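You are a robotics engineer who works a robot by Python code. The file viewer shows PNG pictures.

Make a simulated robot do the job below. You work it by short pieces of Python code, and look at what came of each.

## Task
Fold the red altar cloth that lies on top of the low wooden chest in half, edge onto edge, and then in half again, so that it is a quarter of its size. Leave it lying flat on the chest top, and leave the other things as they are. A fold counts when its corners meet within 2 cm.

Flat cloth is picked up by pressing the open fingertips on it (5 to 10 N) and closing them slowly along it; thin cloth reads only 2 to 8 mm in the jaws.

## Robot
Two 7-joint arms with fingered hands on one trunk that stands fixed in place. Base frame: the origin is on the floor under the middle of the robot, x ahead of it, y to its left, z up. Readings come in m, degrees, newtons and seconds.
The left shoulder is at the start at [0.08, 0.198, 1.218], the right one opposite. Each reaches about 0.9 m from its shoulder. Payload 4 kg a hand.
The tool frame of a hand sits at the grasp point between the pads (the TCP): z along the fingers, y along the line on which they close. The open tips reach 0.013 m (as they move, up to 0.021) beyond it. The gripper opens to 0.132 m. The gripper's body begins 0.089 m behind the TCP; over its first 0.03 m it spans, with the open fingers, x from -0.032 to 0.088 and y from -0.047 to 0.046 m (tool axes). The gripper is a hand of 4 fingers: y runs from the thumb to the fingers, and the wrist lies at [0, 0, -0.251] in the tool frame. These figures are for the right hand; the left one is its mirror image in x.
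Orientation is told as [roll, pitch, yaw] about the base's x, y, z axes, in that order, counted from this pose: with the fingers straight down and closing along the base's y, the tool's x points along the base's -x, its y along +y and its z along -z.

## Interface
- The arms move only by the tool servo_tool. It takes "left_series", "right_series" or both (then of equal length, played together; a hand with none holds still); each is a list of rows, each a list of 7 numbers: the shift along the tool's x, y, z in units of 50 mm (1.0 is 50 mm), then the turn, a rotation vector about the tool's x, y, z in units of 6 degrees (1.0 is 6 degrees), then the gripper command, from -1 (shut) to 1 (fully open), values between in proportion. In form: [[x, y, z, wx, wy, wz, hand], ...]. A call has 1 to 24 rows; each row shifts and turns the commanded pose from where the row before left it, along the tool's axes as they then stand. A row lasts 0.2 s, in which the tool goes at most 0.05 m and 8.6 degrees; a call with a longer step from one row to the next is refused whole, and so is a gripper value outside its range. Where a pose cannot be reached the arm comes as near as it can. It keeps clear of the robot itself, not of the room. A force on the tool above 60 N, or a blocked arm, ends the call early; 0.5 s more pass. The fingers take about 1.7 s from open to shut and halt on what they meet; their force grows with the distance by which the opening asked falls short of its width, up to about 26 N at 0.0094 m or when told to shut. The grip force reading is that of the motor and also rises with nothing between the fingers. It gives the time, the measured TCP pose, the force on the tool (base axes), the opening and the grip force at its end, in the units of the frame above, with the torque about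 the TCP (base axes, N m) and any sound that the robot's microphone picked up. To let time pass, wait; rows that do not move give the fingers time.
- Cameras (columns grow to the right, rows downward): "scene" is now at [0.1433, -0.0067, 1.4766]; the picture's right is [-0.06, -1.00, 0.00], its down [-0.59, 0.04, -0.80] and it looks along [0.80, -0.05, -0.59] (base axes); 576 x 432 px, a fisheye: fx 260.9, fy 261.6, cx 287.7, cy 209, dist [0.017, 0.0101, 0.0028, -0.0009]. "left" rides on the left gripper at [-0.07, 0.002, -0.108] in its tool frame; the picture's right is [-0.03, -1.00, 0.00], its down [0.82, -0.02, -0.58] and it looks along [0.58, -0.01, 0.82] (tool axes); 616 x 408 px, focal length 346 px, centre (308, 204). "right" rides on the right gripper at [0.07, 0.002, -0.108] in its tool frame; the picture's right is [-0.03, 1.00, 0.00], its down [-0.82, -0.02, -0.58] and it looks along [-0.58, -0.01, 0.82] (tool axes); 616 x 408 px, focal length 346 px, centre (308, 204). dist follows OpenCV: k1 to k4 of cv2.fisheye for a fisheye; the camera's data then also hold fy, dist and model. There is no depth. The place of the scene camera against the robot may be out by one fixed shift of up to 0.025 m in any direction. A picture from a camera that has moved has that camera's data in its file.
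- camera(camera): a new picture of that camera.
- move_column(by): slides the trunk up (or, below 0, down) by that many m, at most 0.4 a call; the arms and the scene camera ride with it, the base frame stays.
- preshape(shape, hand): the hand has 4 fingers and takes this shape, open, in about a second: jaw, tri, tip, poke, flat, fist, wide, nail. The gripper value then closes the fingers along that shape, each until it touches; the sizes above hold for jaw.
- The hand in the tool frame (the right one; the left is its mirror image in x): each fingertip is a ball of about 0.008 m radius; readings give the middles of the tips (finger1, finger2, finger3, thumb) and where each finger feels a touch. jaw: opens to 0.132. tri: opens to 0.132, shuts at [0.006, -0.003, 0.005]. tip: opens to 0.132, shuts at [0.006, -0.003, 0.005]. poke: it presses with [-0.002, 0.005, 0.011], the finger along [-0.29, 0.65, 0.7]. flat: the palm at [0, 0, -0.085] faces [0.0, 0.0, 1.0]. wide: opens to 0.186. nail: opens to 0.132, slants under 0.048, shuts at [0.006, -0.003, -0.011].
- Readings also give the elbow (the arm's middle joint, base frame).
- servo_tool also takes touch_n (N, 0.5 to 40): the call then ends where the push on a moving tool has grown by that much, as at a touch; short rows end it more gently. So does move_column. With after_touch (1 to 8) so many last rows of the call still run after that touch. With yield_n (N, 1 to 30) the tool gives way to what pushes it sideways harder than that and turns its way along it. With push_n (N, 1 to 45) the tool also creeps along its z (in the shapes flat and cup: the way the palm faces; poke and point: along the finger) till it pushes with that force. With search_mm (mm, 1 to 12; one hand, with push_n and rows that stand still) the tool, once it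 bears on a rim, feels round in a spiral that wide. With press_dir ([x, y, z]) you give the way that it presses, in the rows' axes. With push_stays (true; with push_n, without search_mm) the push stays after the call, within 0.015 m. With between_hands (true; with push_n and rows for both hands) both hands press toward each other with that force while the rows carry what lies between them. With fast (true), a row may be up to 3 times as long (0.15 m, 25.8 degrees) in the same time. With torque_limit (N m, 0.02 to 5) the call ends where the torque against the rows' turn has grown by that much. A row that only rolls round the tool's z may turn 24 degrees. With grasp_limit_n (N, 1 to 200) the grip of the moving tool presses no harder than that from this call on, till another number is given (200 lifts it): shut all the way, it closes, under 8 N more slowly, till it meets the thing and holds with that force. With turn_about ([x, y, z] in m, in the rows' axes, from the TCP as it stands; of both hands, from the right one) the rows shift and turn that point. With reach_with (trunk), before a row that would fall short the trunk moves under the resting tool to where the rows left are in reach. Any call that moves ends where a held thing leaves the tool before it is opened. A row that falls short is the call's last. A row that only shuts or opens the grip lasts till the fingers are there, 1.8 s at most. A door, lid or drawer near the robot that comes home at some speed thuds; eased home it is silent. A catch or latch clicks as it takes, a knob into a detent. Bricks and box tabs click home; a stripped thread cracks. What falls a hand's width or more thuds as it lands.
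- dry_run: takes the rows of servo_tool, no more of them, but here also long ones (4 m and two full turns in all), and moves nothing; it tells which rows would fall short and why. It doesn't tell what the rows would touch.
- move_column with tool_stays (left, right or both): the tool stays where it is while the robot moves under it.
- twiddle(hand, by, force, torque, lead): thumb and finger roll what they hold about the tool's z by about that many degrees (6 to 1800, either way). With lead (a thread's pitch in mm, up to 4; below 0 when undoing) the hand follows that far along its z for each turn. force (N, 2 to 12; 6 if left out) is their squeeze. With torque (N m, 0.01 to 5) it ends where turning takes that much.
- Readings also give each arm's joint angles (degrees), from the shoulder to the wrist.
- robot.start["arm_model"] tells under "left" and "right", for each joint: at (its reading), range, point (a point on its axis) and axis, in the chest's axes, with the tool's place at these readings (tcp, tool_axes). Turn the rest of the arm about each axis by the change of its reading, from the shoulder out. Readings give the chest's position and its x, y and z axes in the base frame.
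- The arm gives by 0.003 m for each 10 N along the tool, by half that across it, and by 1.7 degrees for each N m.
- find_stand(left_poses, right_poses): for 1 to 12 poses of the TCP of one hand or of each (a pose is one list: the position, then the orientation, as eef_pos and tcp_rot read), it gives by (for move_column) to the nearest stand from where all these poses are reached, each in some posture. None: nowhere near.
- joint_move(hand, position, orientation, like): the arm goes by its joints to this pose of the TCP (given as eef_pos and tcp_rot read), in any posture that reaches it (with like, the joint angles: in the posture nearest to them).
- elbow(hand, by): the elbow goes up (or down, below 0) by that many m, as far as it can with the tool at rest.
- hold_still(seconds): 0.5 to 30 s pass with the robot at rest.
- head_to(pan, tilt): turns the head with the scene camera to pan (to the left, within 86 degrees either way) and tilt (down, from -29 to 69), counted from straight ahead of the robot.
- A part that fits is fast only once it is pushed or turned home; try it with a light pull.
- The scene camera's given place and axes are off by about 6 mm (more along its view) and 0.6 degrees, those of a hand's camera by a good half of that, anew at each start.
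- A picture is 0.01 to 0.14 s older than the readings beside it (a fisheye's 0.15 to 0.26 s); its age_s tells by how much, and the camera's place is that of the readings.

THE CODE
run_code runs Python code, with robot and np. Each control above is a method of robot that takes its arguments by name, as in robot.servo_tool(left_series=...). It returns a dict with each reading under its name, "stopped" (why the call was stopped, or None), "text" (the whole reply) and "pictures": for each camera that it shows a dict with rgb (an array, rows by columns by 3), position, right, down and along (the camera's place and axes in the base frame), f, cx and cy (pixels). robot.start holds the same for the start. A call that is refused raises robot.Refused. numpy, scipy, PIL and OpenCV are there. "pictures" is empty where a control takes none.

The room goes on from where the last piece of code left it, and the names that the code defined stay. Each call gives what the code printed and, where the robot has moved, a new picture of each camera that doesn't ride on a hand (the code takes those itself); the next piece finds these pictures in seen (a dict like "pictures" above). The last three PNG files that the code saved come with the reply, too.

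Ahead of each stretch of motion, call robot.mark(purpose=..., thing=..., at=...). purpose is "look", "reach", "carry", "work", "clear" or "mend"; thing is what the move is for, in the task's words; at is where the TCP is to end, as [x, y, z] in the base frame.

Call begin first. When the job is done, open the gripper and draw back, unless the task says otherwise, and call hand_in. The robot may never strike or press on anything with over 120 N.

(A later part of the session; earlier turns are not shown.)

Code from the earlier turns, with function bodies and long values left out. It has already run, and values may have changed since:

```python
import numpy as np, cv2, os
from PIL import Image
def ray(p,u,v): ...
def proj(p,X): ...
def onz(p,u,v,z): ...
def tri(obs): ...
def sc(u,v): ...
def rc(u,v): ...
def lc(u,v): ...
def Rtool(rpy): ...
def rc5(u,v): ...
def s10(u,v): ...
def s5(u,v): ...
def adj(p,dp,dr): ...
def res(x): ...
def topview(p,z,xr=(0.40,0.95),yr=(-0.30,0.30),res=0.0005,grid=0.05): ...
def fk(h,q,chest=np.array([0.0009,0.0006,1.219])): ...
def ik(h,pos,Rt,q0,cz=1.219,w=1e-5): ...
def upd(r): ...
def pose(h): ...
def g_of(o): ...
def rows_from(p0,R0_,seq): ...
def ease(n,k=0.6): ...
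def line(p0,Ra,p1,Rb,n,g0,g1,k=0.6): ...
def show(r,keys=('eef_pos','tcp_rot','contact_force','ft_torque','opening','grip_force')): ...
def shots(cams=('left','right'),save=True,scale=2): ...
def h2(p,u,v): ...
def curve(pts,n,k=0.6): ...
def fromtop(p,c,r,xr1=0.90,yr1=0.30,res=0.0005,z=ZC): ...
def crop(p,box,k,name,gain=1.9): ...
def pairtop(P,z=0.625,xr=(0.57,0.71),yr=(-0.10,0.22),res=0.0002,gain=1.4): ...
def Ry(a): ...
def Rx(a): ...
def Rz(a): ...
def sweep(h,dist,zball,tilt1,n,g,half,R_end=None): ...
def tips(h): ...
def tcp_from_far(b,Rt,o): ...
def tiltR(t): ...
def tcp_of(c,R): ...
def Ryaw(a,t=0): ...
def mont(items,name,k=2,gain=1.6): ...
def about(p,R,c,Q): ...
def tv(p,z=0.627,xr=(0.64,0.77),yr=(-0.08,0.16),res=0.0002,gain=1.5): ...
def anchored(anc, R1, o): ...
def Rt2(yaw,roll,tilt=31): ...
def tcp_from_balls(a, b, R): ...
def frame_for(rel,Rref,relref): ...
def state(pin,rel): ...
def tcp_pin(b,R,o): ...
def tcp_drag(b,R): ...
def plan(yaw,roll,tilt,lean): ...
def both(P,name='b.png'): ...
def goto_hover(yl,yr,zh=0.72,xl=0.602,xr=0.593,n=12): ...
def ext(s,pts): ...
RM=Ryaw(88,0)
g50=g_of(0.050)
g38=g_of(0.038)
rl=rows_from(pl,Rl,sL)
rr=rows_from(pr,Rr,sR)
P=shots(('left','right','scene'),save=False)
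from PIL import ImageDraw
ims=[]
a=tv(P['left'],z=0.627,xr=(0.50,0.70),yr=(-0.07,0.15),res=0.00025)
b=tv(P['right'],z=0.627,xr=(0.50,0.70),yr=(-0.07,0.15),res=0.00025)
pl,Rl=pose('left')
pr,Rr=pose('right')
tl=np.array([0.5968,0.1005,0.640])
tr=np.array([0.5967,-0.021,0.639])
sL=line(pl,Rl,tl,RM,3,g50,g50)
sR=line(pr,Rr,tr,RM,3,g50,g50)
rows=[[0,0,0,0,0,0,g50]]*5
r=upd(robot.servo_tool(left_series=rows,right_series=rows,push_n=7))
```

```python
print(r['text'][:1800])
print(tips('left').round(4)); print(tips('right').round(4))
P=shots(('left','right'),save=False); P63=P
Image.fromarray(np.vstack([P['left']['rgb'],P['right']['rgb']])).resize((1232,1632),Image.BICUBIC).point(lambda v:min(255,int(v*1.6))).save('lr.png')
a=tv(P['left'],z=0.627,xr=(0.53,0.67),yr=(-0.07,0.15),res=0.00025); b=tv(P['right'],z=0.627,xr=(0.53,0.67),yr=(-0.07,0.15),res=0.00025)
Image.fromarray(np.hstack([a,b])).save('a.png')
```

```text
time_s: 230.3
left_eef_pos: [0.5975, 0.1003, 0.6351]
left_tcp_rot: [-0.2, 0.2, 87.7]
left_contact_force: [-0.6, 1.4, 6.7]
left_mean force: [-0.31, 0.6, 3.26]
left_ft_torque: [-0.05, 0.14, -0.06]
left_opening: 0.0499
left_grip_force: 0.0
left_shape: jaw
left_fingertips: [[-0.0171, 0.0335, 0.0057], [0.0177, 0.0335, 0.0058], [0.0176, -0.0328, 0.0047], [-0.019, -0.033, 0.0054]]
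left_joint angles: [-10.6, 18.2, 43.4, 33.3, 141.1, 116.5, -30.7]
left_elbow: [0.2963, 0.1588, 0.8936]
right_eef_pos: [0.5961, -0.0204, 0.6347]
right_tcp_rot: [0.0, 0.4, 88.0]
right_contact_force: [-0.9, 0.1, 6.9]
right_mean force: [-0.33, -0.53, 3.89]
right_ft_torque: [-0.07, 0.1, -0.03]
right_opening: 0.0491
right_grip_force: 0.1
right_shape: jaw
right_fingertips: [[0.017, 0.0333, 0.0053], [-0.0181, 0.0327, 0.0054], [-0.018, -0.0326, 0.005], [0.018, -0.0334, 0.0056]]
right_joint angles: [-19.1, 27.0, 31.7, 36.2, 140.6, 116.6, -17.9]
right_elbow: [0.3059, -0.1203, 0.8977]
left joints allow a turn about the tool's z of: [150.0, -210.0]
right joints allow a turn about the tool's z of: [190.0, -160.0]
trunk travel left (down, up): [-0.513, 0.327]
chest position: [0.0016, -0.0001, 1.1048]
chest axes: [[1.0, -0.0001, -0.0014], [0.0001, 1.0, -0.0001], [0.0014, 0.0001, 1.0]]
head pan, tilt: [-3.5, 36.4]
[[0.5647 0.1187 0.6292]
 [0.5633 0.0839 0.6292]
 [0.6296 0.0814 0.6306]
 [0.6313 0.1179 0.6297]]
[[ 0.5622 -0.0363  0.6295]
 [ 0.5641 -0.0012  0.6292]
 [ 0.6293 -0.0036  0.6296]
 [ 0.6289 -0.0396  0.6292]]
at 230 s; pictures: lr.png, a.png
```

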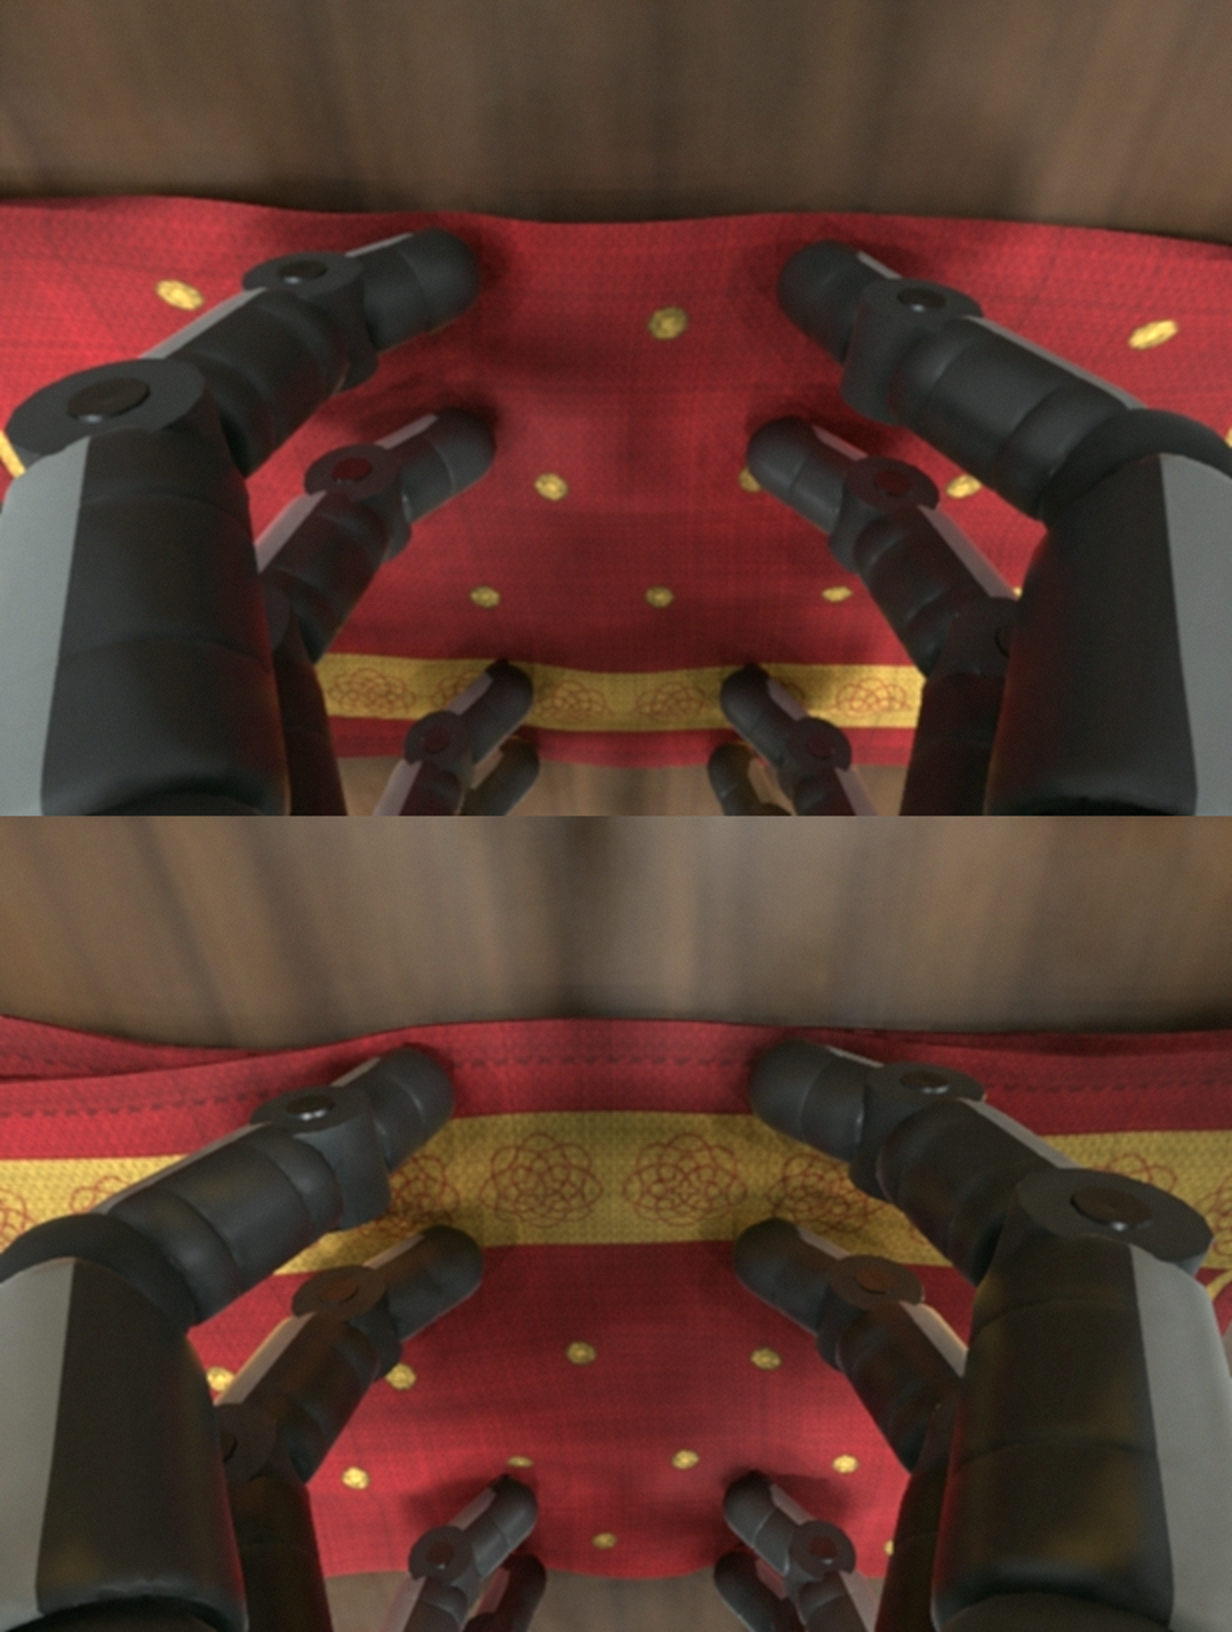

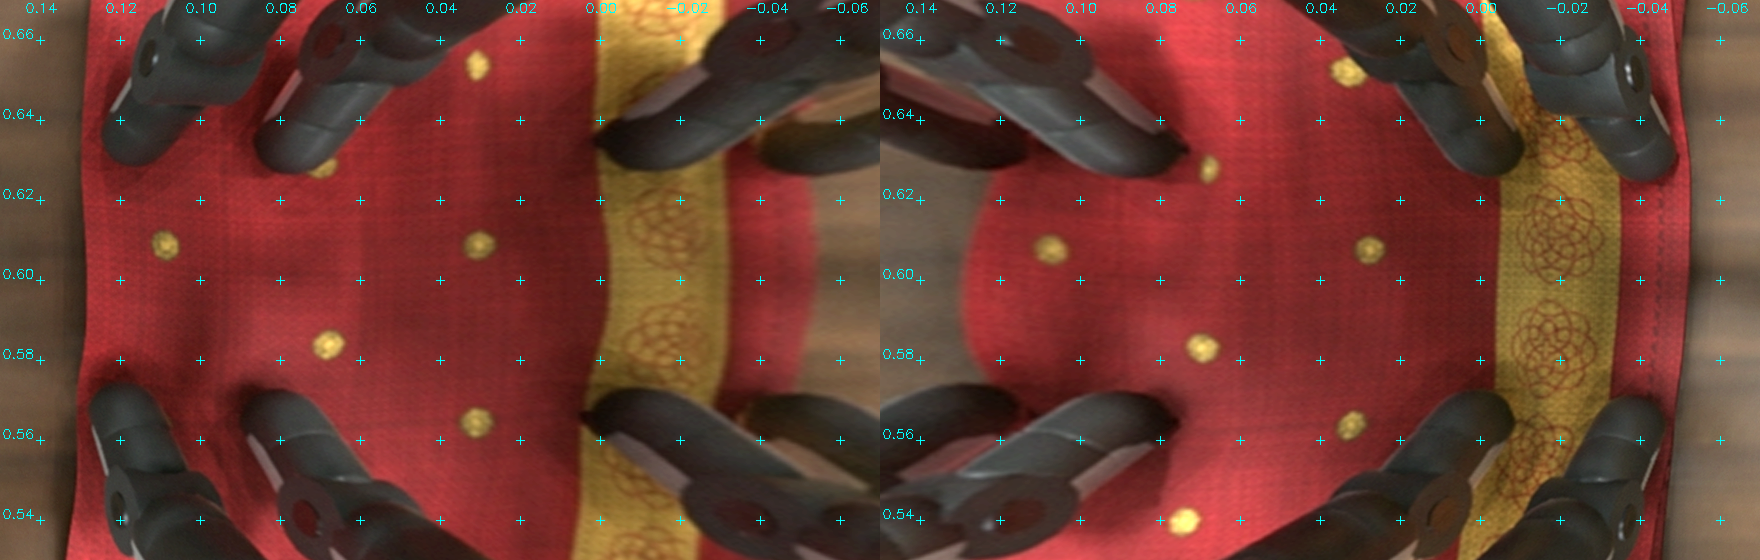

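```python
robot.mark(purpose='reach',thing='red altar cloth',at=[0.597,0.10,0.635])
def closing(h,n=12):
    w=pose(h)[1].T@np.array([0,0.6,0])/6
    return [[0,0,0,*map(float,w),g50]]+[[0,0,0,0,0,0,float(g)] for g in np.linspace(g50,-1,n+1)[1:]]
r=upd(robot.servo_tool(left_series=closing('left'),right_series=closing('right'),push_n=8)); show(r)
print(r.get('left_touch'),r.get('right_touch'))
print(tips('left').round(4)); print(tips('right').round(4))
P=shots(('left','right'),save=False); P64=P
def lr(P,g=1.6): Image.fromarray(np.vstack([P['left']['rgb'],P['right']['rgb']])).resize((1232,1632),Image.BICUBIC).point(lambda v:min(255,int(v*g))).save('lr.png')
lr(P)
```

```text
t 236.8 stopped None chest [0.0018, -0.0, 1.1047]
left eef_pos=[0.5982, 0.099, 0.634] tcp_rot=[0.0, 0.2, 87.7] contact_force=[0.7, 0.4, 9.9] ft_torque=[0.03, -0.05, 0.01] opening=0.0103 grip_force=17.9
right eef_pos=[0.5979, -0.0205, 0.6332] tcp_rot=[0.1, 0.5, 88.0] contact_force=[1.8, 0.5, 7.3] ft_torque=[-0.07, -0.05, 0.01] opening=0.0098 grip_force=15.5
None None
[[0.5928 0.1168 0.6305]
 [0.5893 0.0812 0.6311]
 [0.6049 0.0811 0.6311]
 [0.6074 0.1174 0.6306]]
[[ 0.5884 -0.0381  0.6302]
 [ 0.5908 -0.0021  0.6295]
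 [ 0.6067 -0.0022  0.6297]
 [ 0.6068 -0.0402  0.6299]]
at 237 s; pictures: scene, lr.png
```

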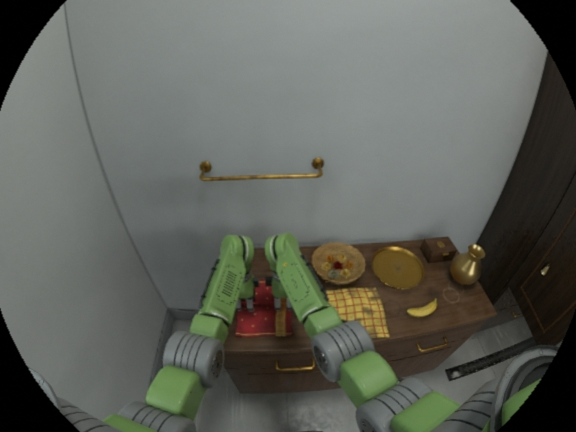

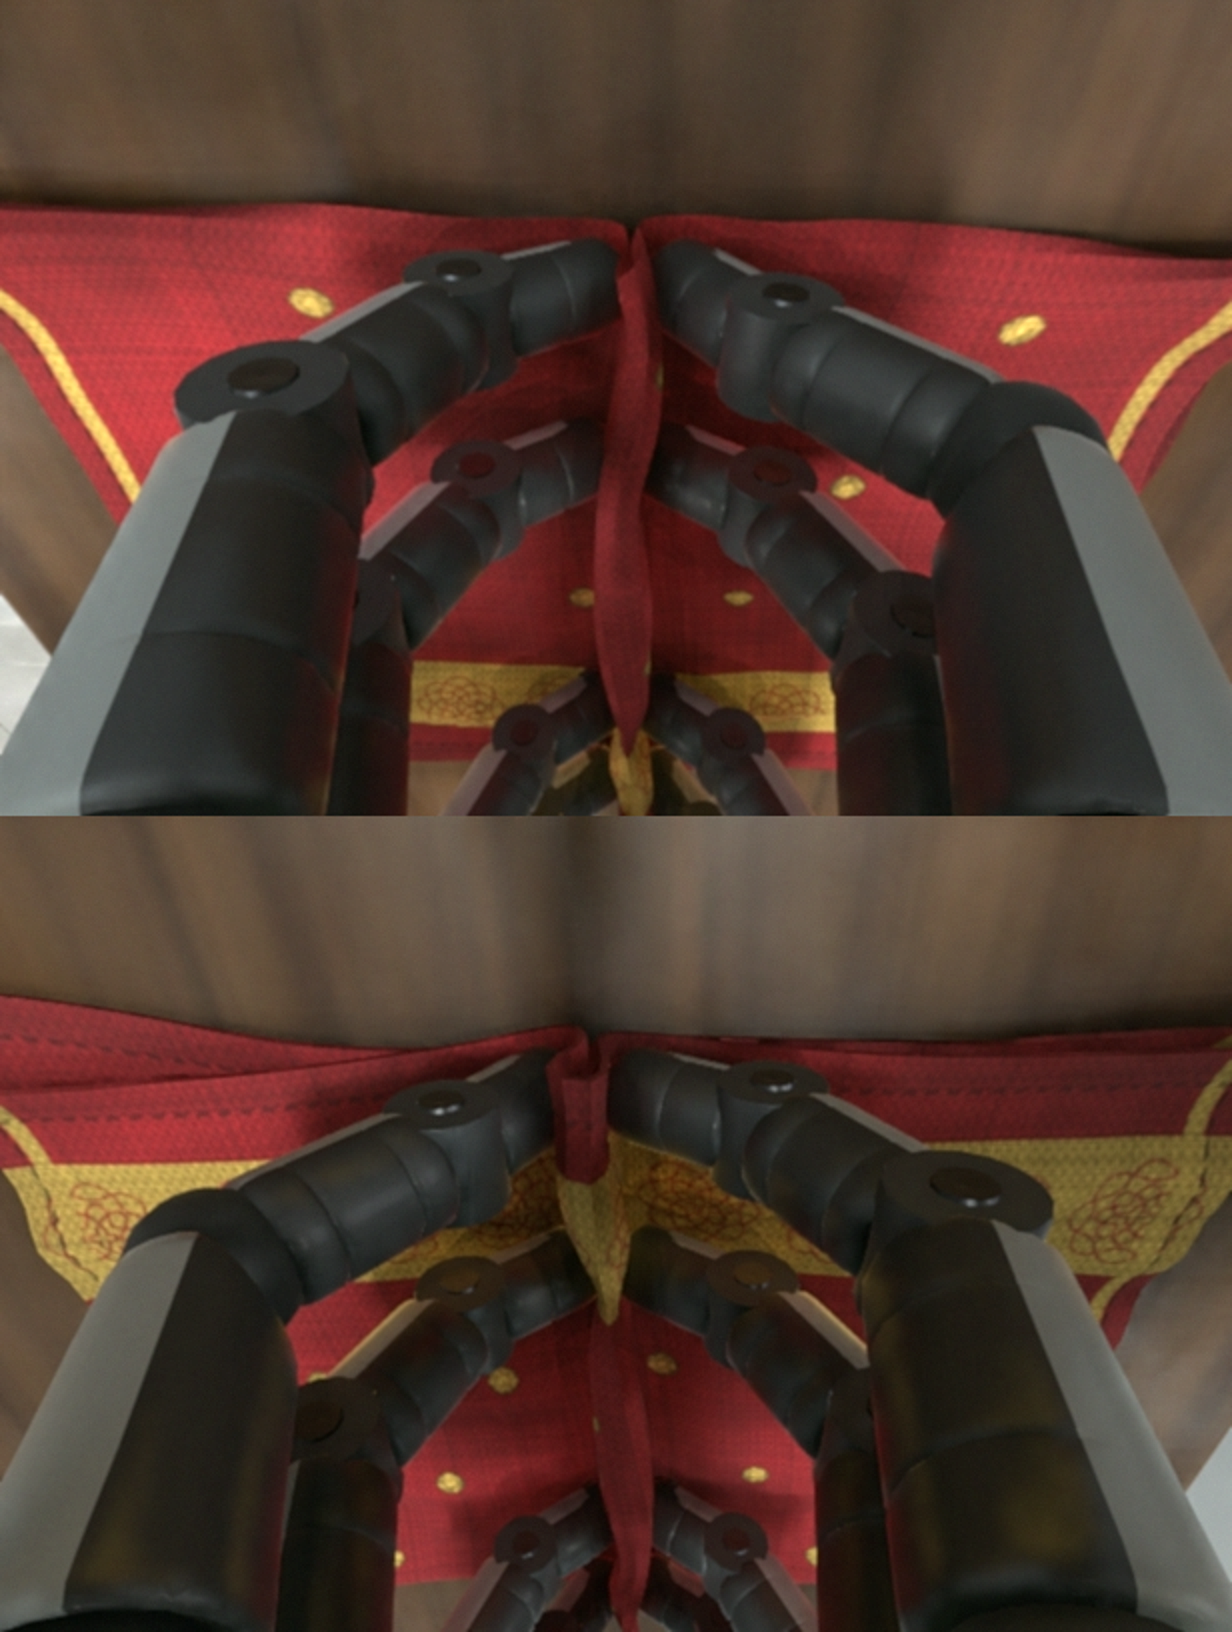

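```python
a=tv(P['left'],z=0.625,xr=(0.45,0.75),yr=(-0.08,0.15),res=0.0003); b=tv(P['right'],z=0.625,xr=(0.45,0.75),yr=(-0.08,0.15),res=0.0003)
Image.fromarray(np.hstack([a,b])).save('a.png')
crop(P['right'],(220,80,380,260),7,'c.png',gain=2.2)
s=robot.camera(camera='scene')['pictures']['scene']; crop(s,(210,250,330,360),9,'s.png',gain=1.3)
```

```text
at 237 s; pictures: a.png, c.png, s.png
```

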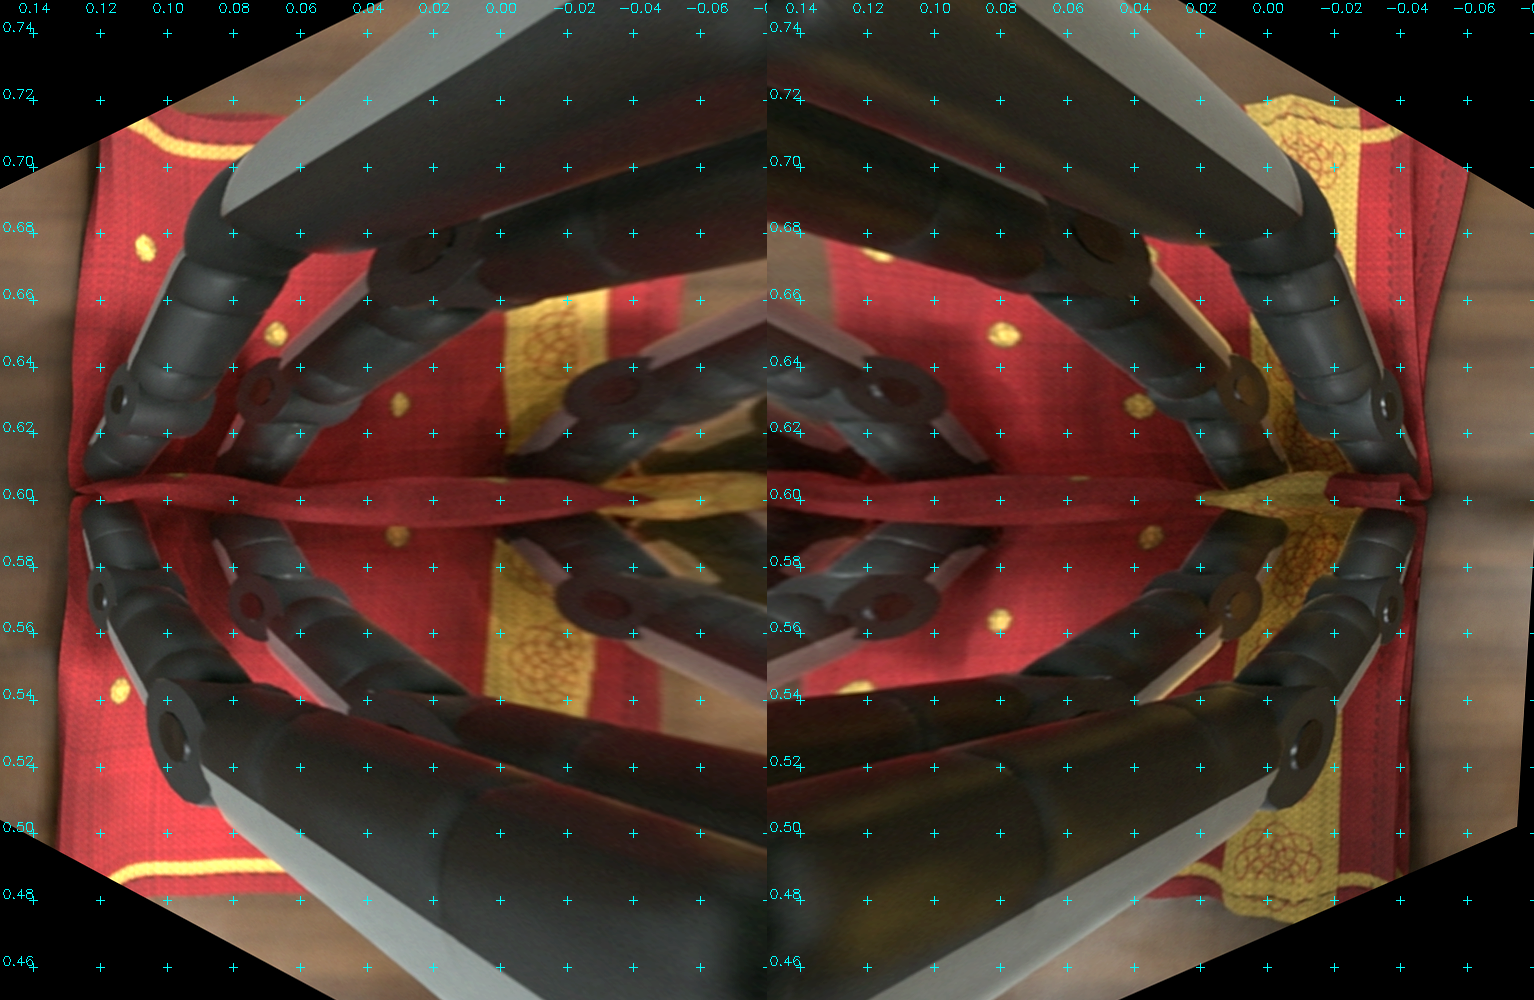

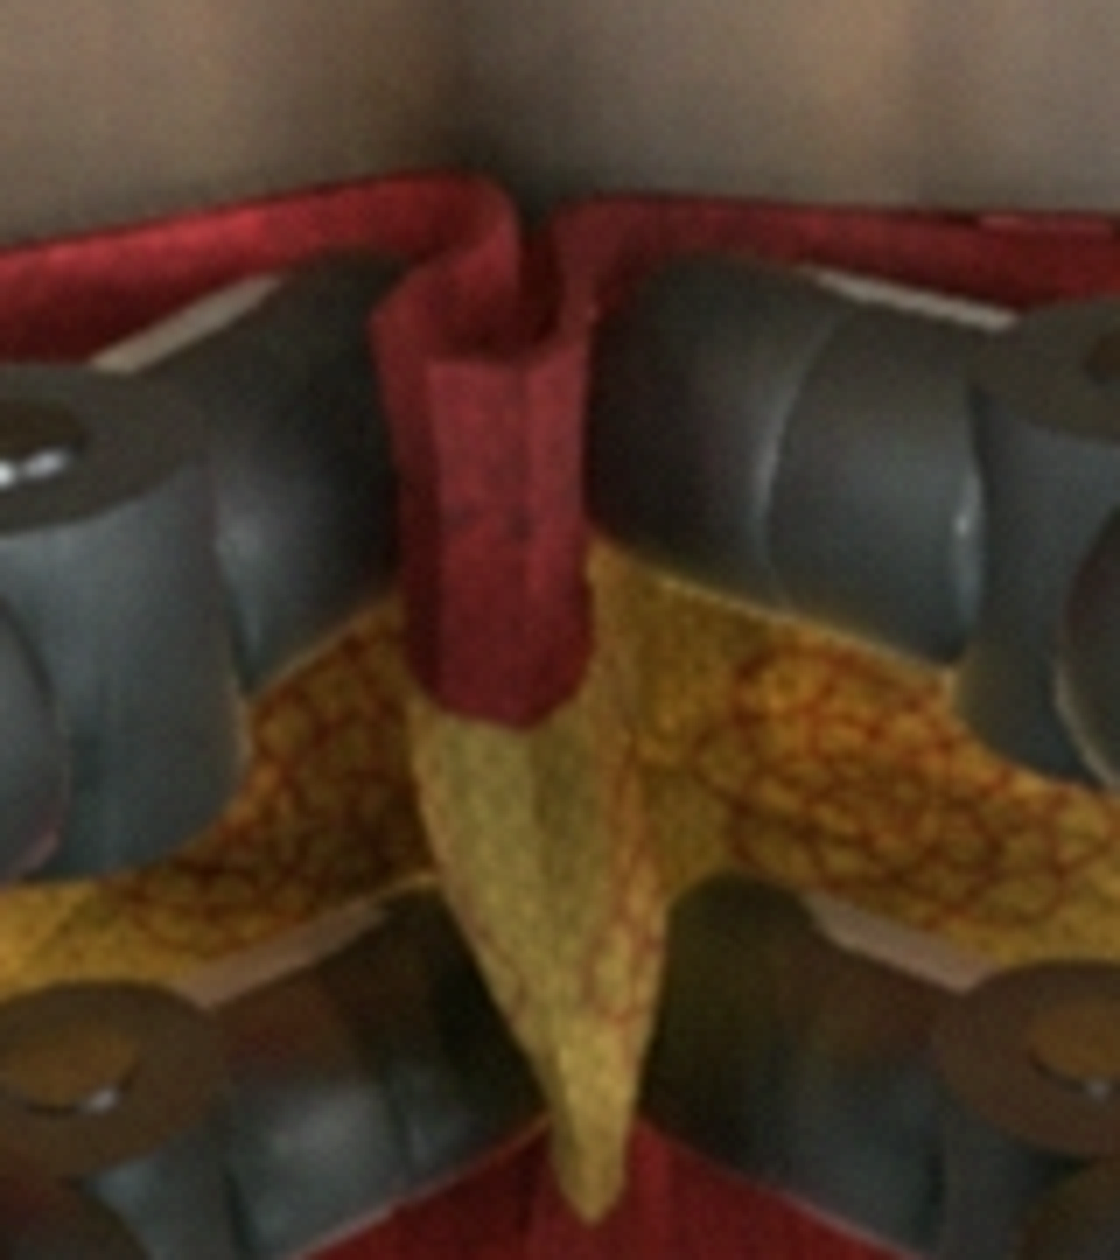

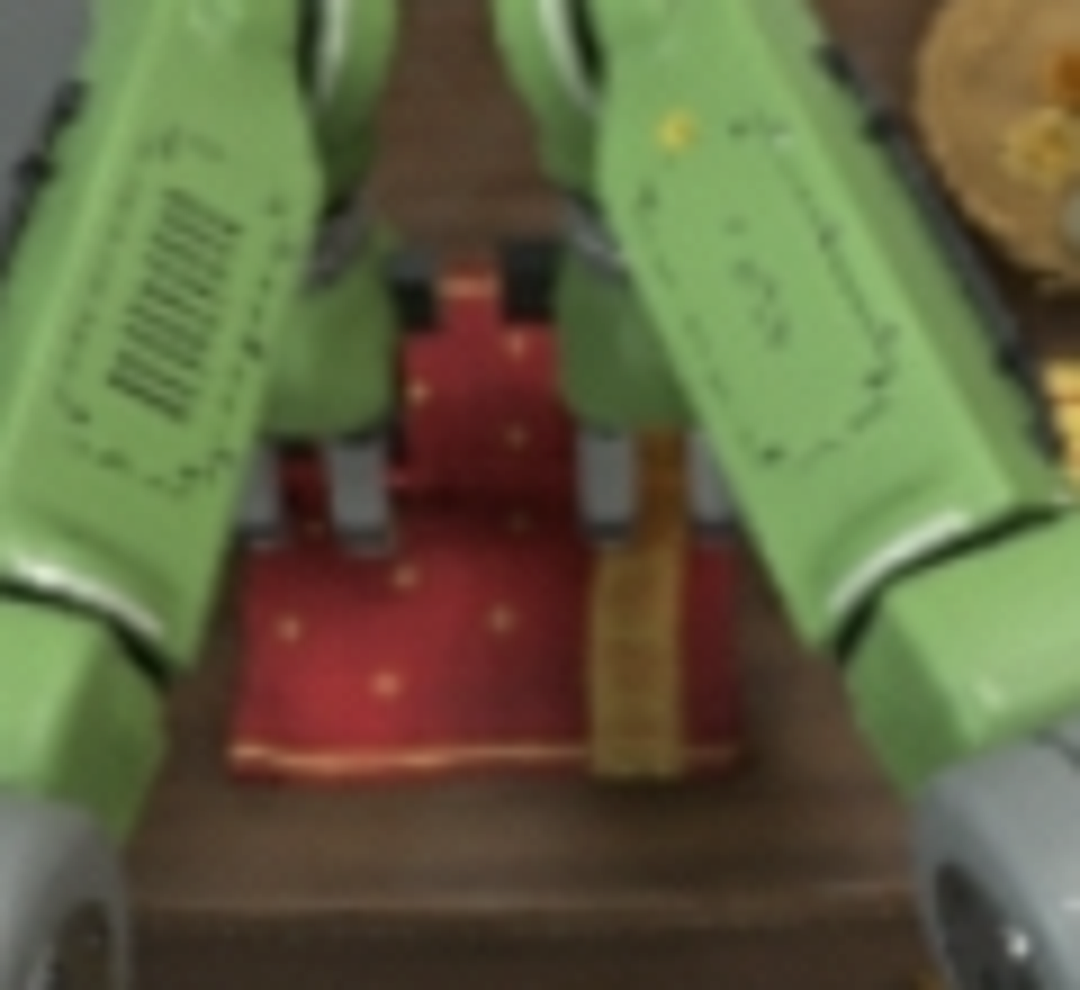

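```python
pl,Rl=pose('left'); pr,Rr=pose('right')
robot.mark(purpose='work',thing='red altar cloth',at=[0.645,0.099,0.772])
n=14
c=curve([[0,0,0,0],[0.001,0,0.05,0],[0.008,0,0.11,2],[0.025,0,0.134,5],[0.048,0,0.139,8]],n)
sL=[(pl+q[:3],Ry(-q[3])@Rl,-1) for q in c]; sR=[(pr+q[:3],Ry(-q[3])@Rr,-1) for q in c]
rl=rows_from(pl,Rl,sL); rr=rows_from(pr,Rr,sR)
print(robot.dry_run(left_series=rl,right_series=rr)['text'][:60])
r=upd(robot.servo_tool(left_series=rl,right_series=rr)); show(r)
P=shots(('left','right','scene'),save=False); P65=P
lr(P); crop(P['scene'],(210,230,330,350),9,'s.png',gain=1.3)
```

```text
every row is in reach
left fingertips at the last pose, as n
t 240.4 stopped None chest [0.0034, 0.0009, 1.1057]
left eef_pos=[0.6465, 0.1024, 0.7686] tcp_rot=[-7.5, -0.2, 87.7] contact_force=[0.2, -0.1, 0.6] ft_torque=[0.0, 0.01, 0.02] opening=0.01 grip_force=18.1
right eef_pos=[0.6452, -0.0217, 0.7687] tcp_rot=[-7.5, -0.1, 88.0] contact_force=[-0.5, 0.5, -0.8] ft_torque=[-0.04, 0.01, 0.0] opening=0.0089 grip_force=15.3
at 241 s; pictures: scene, lr.png, s.png
```

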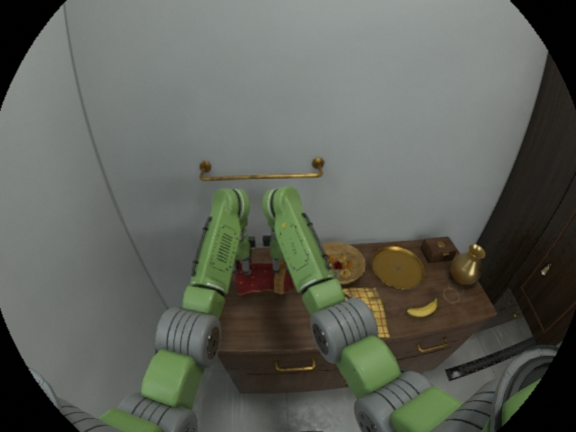

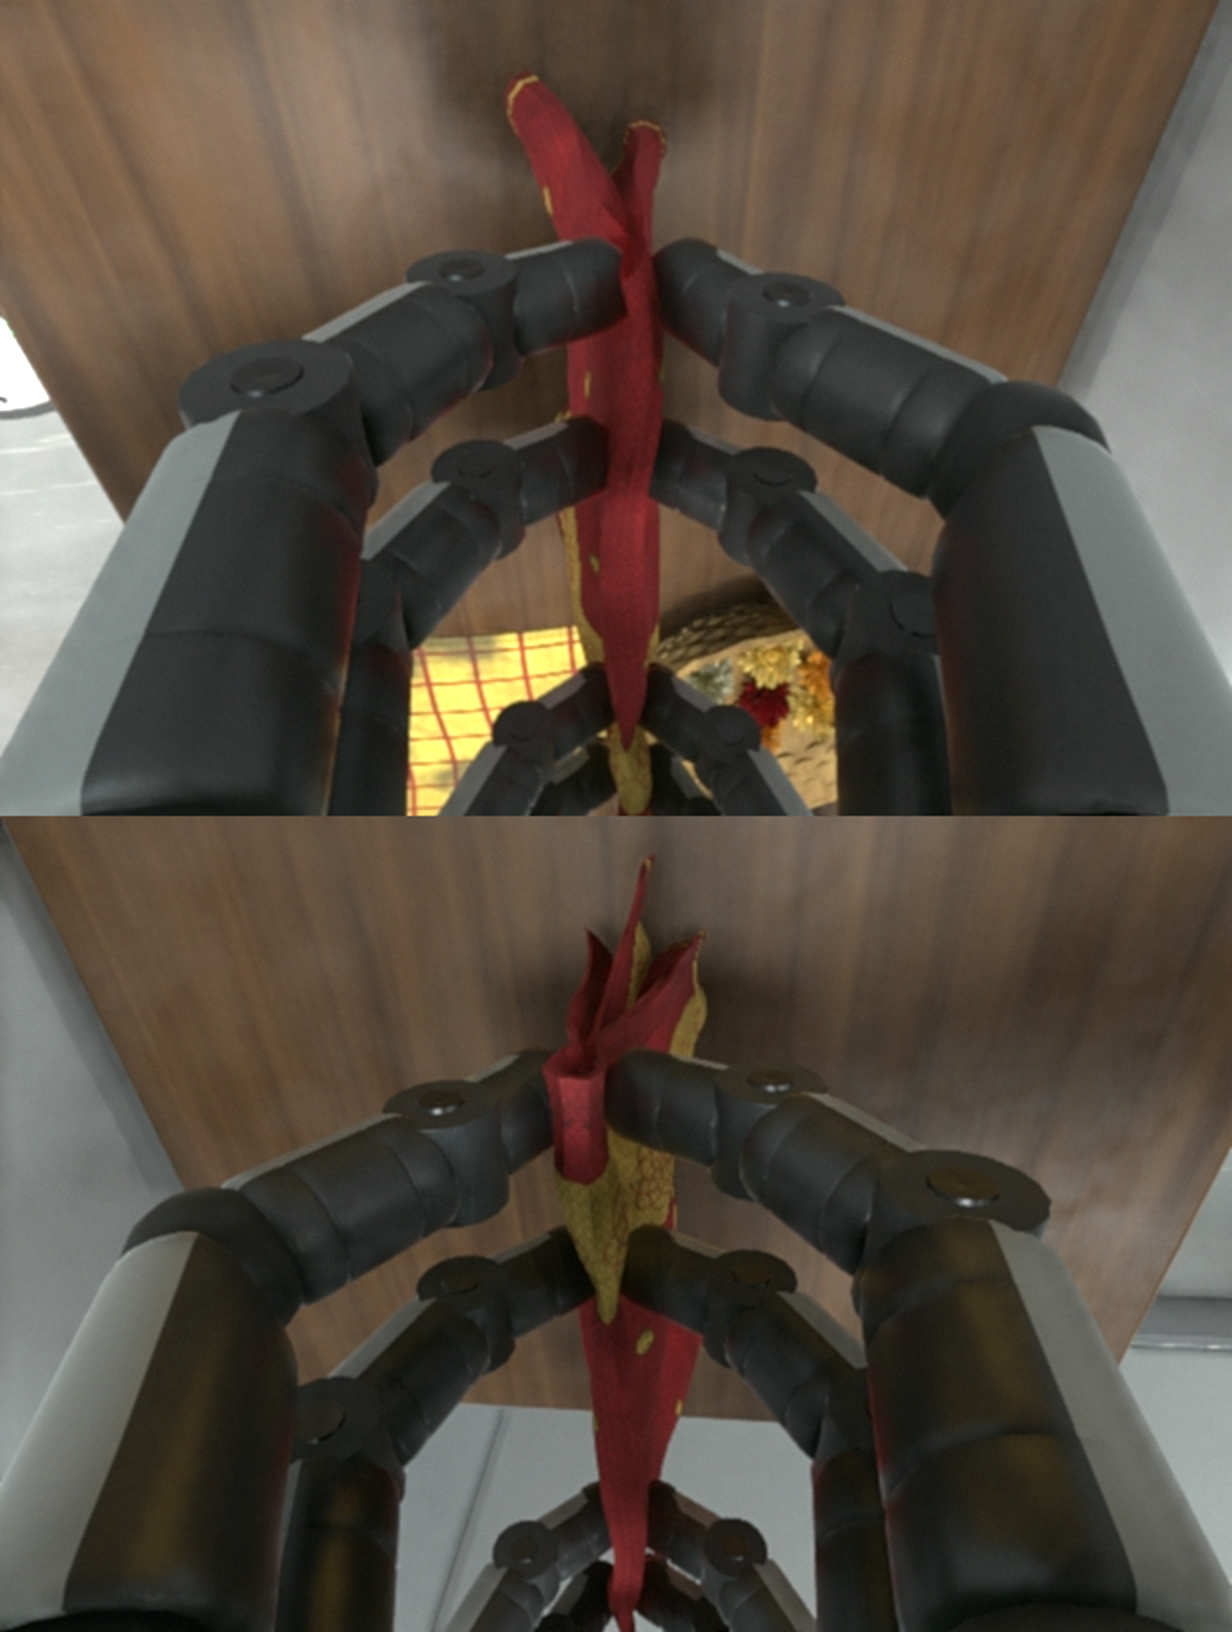

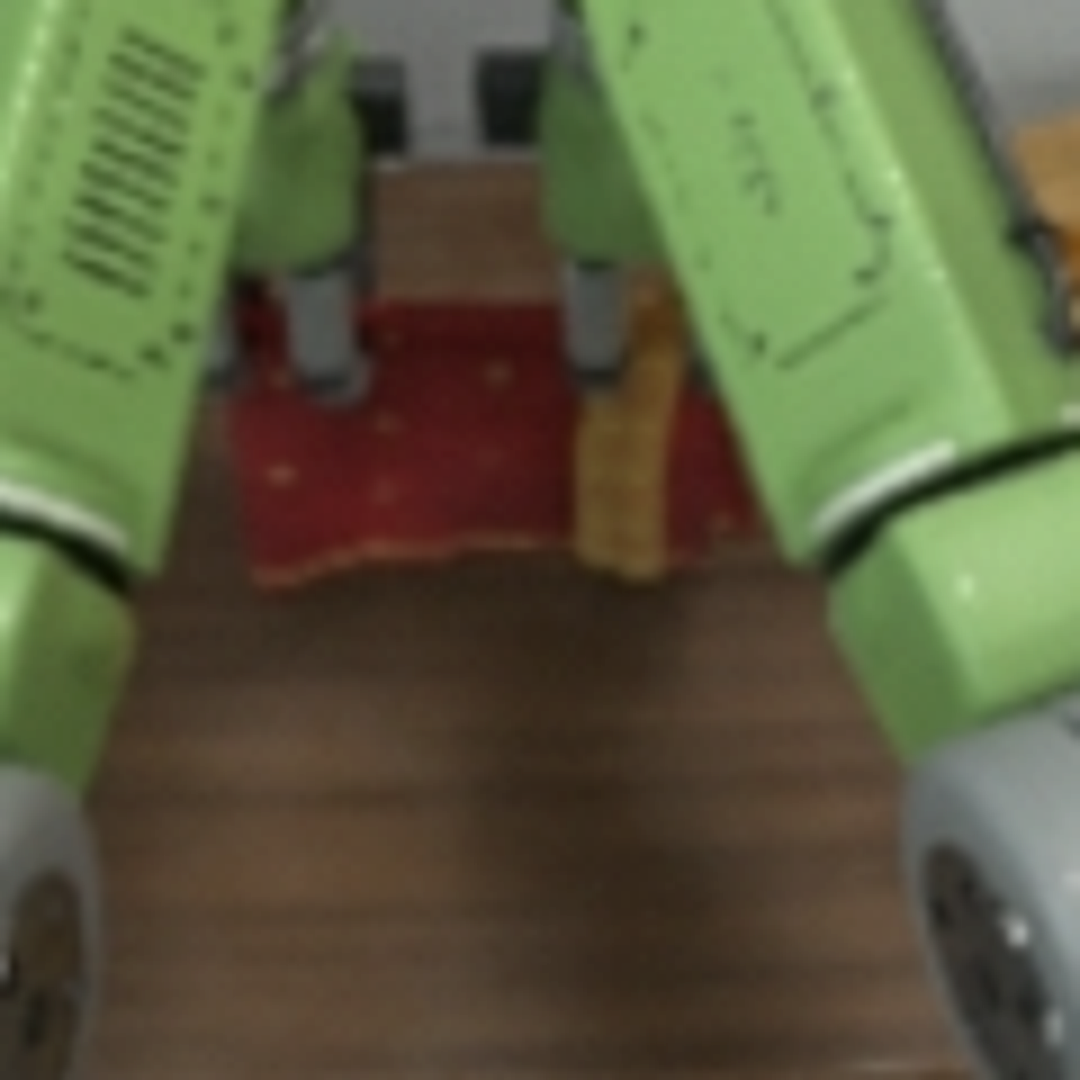

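```python
crop(P['right'],(250,0,390,150),8,'c.png',gain=2.3)
crop(P['left'],(230,20,370,170),8,'a.png',gain=2.0)
for nm,h,u,v in [('far upper','right',588,930-816),('far lower','right',652,857-816),('near pair','right',700,933-816),('crease near','left',525,73),('crease far','left',645,121)]:
    print(nm,onz(P[h],u/2-0.5,v/2-0.5,0.640).round(4))
print(tips('left').round(4)); print(tips('right').round(4))
for u,v in [(265,590),(400,560),(640,582),(760,555)]:
    o,d=ray(P['scene'],210+u/9-0.5,230+v/9-0.5)
    print([(x,(o+d*(x-o[0])/d[0]).round(3)[1:].tolist()) for x in (0.62,0.63,0.64,0.65)])
```

```text
far upper [ 0.6713 -0.039   0.64  ]
far lower [ 0.6498 -0.0591  0.64  ]
near pair [ 0.6353 -0.0369  0.64  ]
crease near [0.6361 0.1315 0.64  ]
crease far [0.6737 0.1159 0.64  ]
[[0.6416 0.1202 0.7645]
 [0.638  0.0846 0.7645]
 [0.6535 0.0845 0.7665]
 [0.6578 0.1216 0.7662]]
[[ 0.6375 -0.0395  0.7647]
 [ 0.6385 -0.0034  0.7636]
 [ 0.6536 -0.004   0.766 ]
 [ 0.6548 -0.0407  0.7663]]
[(0.62, [0.118, 0.681]), (0.63, [0.12, 0.667]), (0.64, [0.123, 0.653]), (0.65, [0.125, 0.638])]
[(0.62, [0.069, 0.698]), (0.63, [0.07, 0.684]), (0.64, [0.072, 0.67]), (0.65, [0.073, 0.656])]
[(0.62, [-0.013, 0.68]), (0.63, [-0.013, 0.666]), (0.64, [-0.013, 0.651]), (0.65, [-0.014, 0.637])]
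[(0.62, [-0.055, 0.693]), (0.63, [-0.056, 0.679]), (0.64, [-0.057, 0.665]), (0.65, [-0.058, 0.65])]
at 241 s; pictures: c.png, a.png
```

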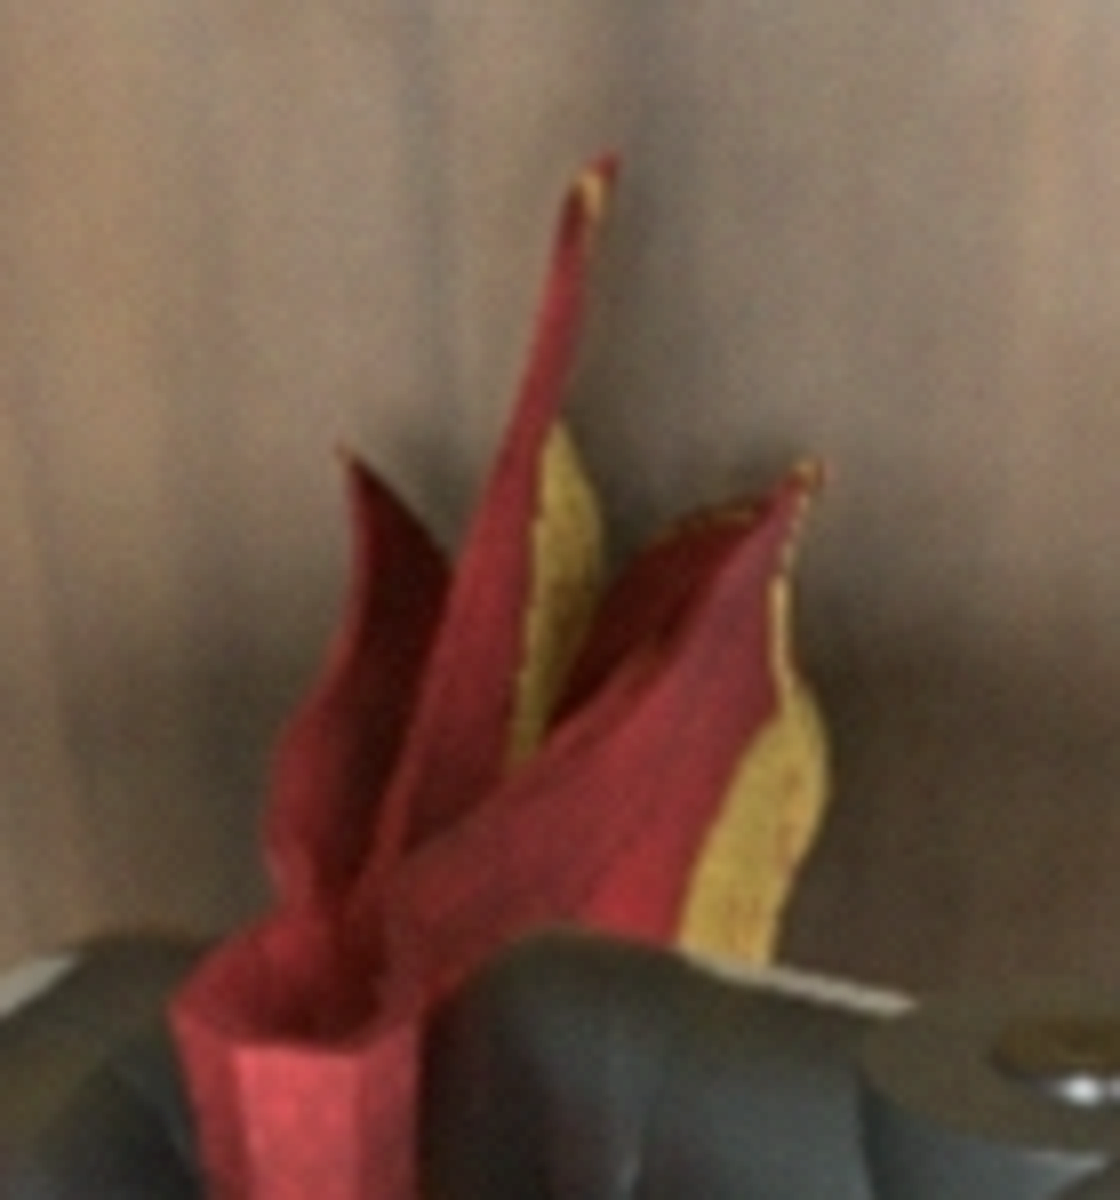

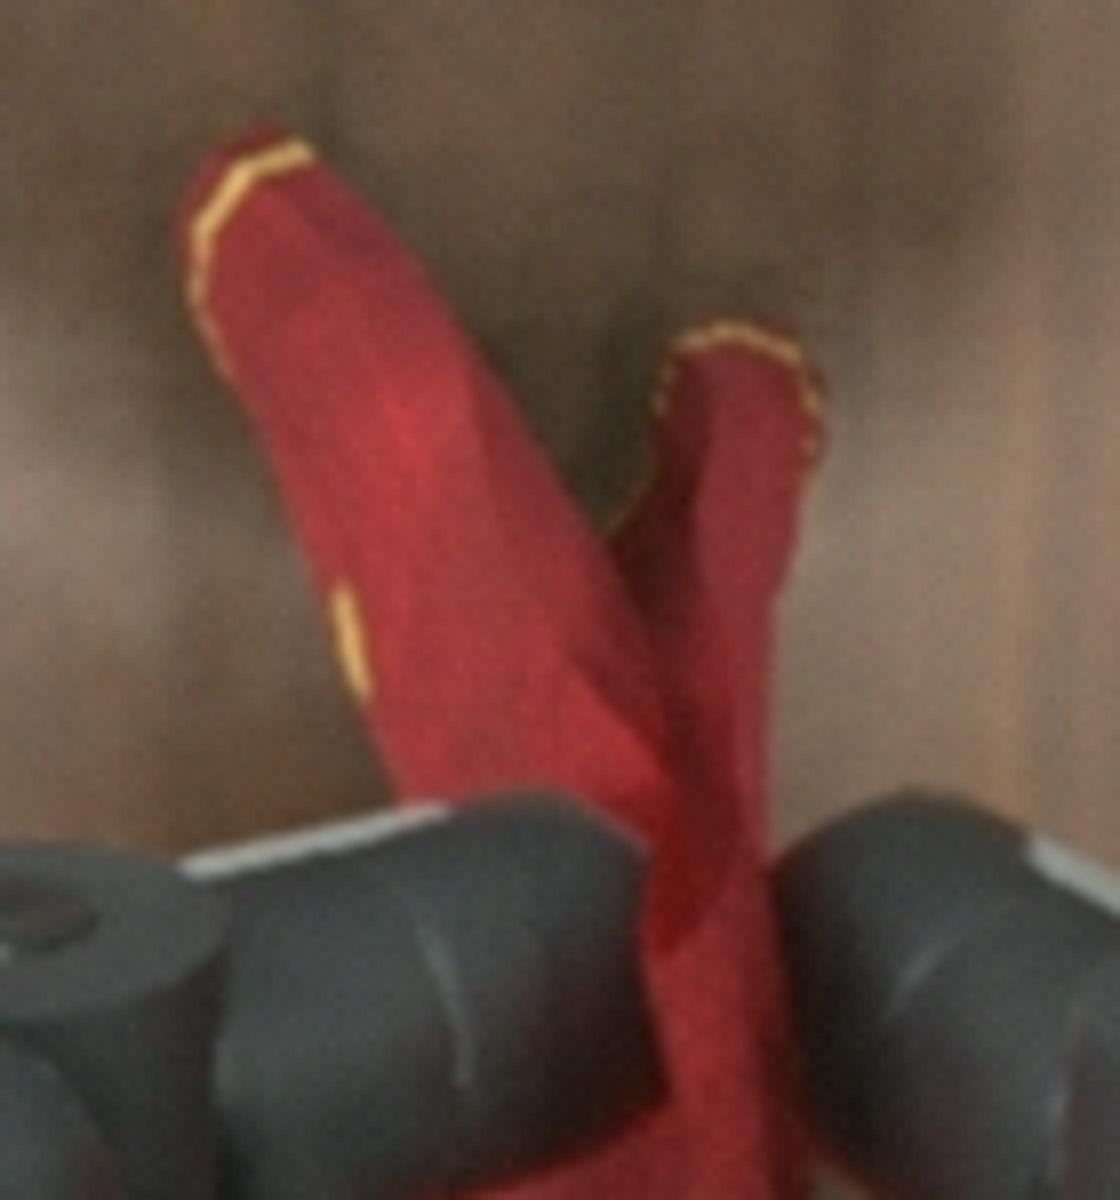

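```python
pl,Rl=pose('left'); pr,Rr=pose('right')
def toolpt(u,v,xt=-0.027):
    o,d=ray(P['left'],u/2-0.5,v/2-0.5); o=Rl.T@(o-pl); d=Rl.T@d
    return (o+d*(xt-o[0])/d[0]).round(4)
J=[toolpt(460,268),toolpt(265,378),toolpt(787,293)]
print(J)
for t in (35,40,45,50):
    c,s=np.cos(np.radians(t)),np.sin(np.radians(t))
    print(t,[round(-j[2]*c-abs(j[1])*s-0.009,4) for j in J[:2]],round(-0.004*c-0.009*s-0.008,4))
way=np.array([[0.646,0,0.7686,7.5],[0.625,0,0.749,16],[0.590,0,0.729,25],[0.555,0,0.701,33],[0.523,0,0.670,40],[0.502,0,0.648,44]])
n=18
c=curve(way,n)
def lay(p,R): return [(p+np.array([q[0]-0.646,0,q[2]-0.7686]),Ry(-(q[3]-7.5))@R,-1) for q in c]
sL=lay(pl,Rl); sR=lay(pr,Rr)
rl=rows_from(pl,Rl,sL); rr=rows_from(pr,Rr,sR)
print(robot.dry_run(left_series=rl,right_series=rr)['text'])
```

```text
[array([-0.027 ,  0.0217, -0.0165]), array([-0.027 ,  0.0369, -0.0458]), array([-0.027 , -0.0236, -0.0218])]
35 [np.float64(-0.0079), np.float64(0.0074)] -0.0164
40 [np.float64(-0.0103), np.float64(0.0024)] -0.0168
45 [np.float64(-0.0127), np.float64(-0.0027)] -0.0172
50 [np.float64(-0.015), np.float64(-0.0078)] -0.0175
every row is in reach
left fingertips at the last pose, as now bent (base frame): [[0.5, 0.119, 0.64], [0.498, 0.083, 0.638], [0.51, 0.082, 0.649], [0.512, 0.119, 0.652]]
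right fingertips at the last pose, as now bent (base frame): [[0.498, -0.039, 0.64], [0.499, -0.003, 0.64], [0.51, -0.004, 0.651], [0.511, -0.041, 0.651]]
at 244 s; pictures: scene
```

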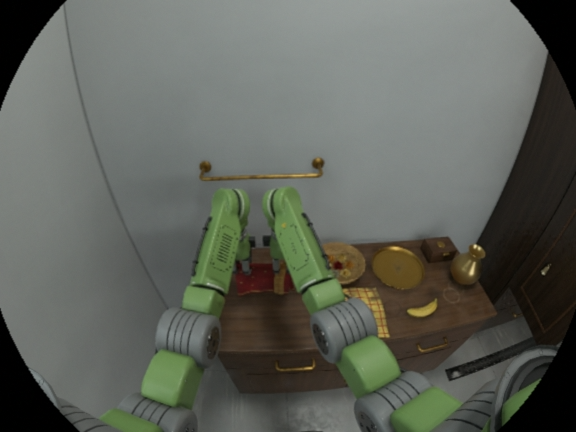

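```python
robot.mark(purpose='work',thing='red altar cloth',at=[0.502,0.102,0.646])
c=curve(np.array([[0.646,0,0.7686,7.5],[0.625,0,0.749,16],[0.585,0,0.726,26]]),9,k=0.5)
sL=lay(pl,Rl); sR=lay(pr,Rr)
r=upd(robot.servo_tool(left_series=rows_from(pl,Rl,sL),right_series=rows_from(pr,Rr,sR))); show(r)
P=shots(('left','right','scene'),save=False); P66=P
lr(P); crop(P['scene'],(210,230,330,350),9,'s.png',gain=1.3)
```

```text
t 246.2 stopped None chest [0.0039, -0.0, 1.1047]
left eef_pos=[0.5867, 0.1001, 0.7263] tcp_rot=[-25.9, -0.9, 87.9] contact_force=[-0.2, 0.6, -0.8] ft_torque=[-0.03, 0.04, -0.01] opening=0.0099 grip_force=17.8
right eef_pos=[0.584, -0.0205, 0.7241] tcp_rot=[-26.0, -0.6, 88.2] contact_force=[-0.8, -0.6, 0.1] ft_torque=[0.02, -0.01, 0.03] opening=0.0088 grip_force=14.4
at 246 s; pictures: scene, lr.png, s.png
```

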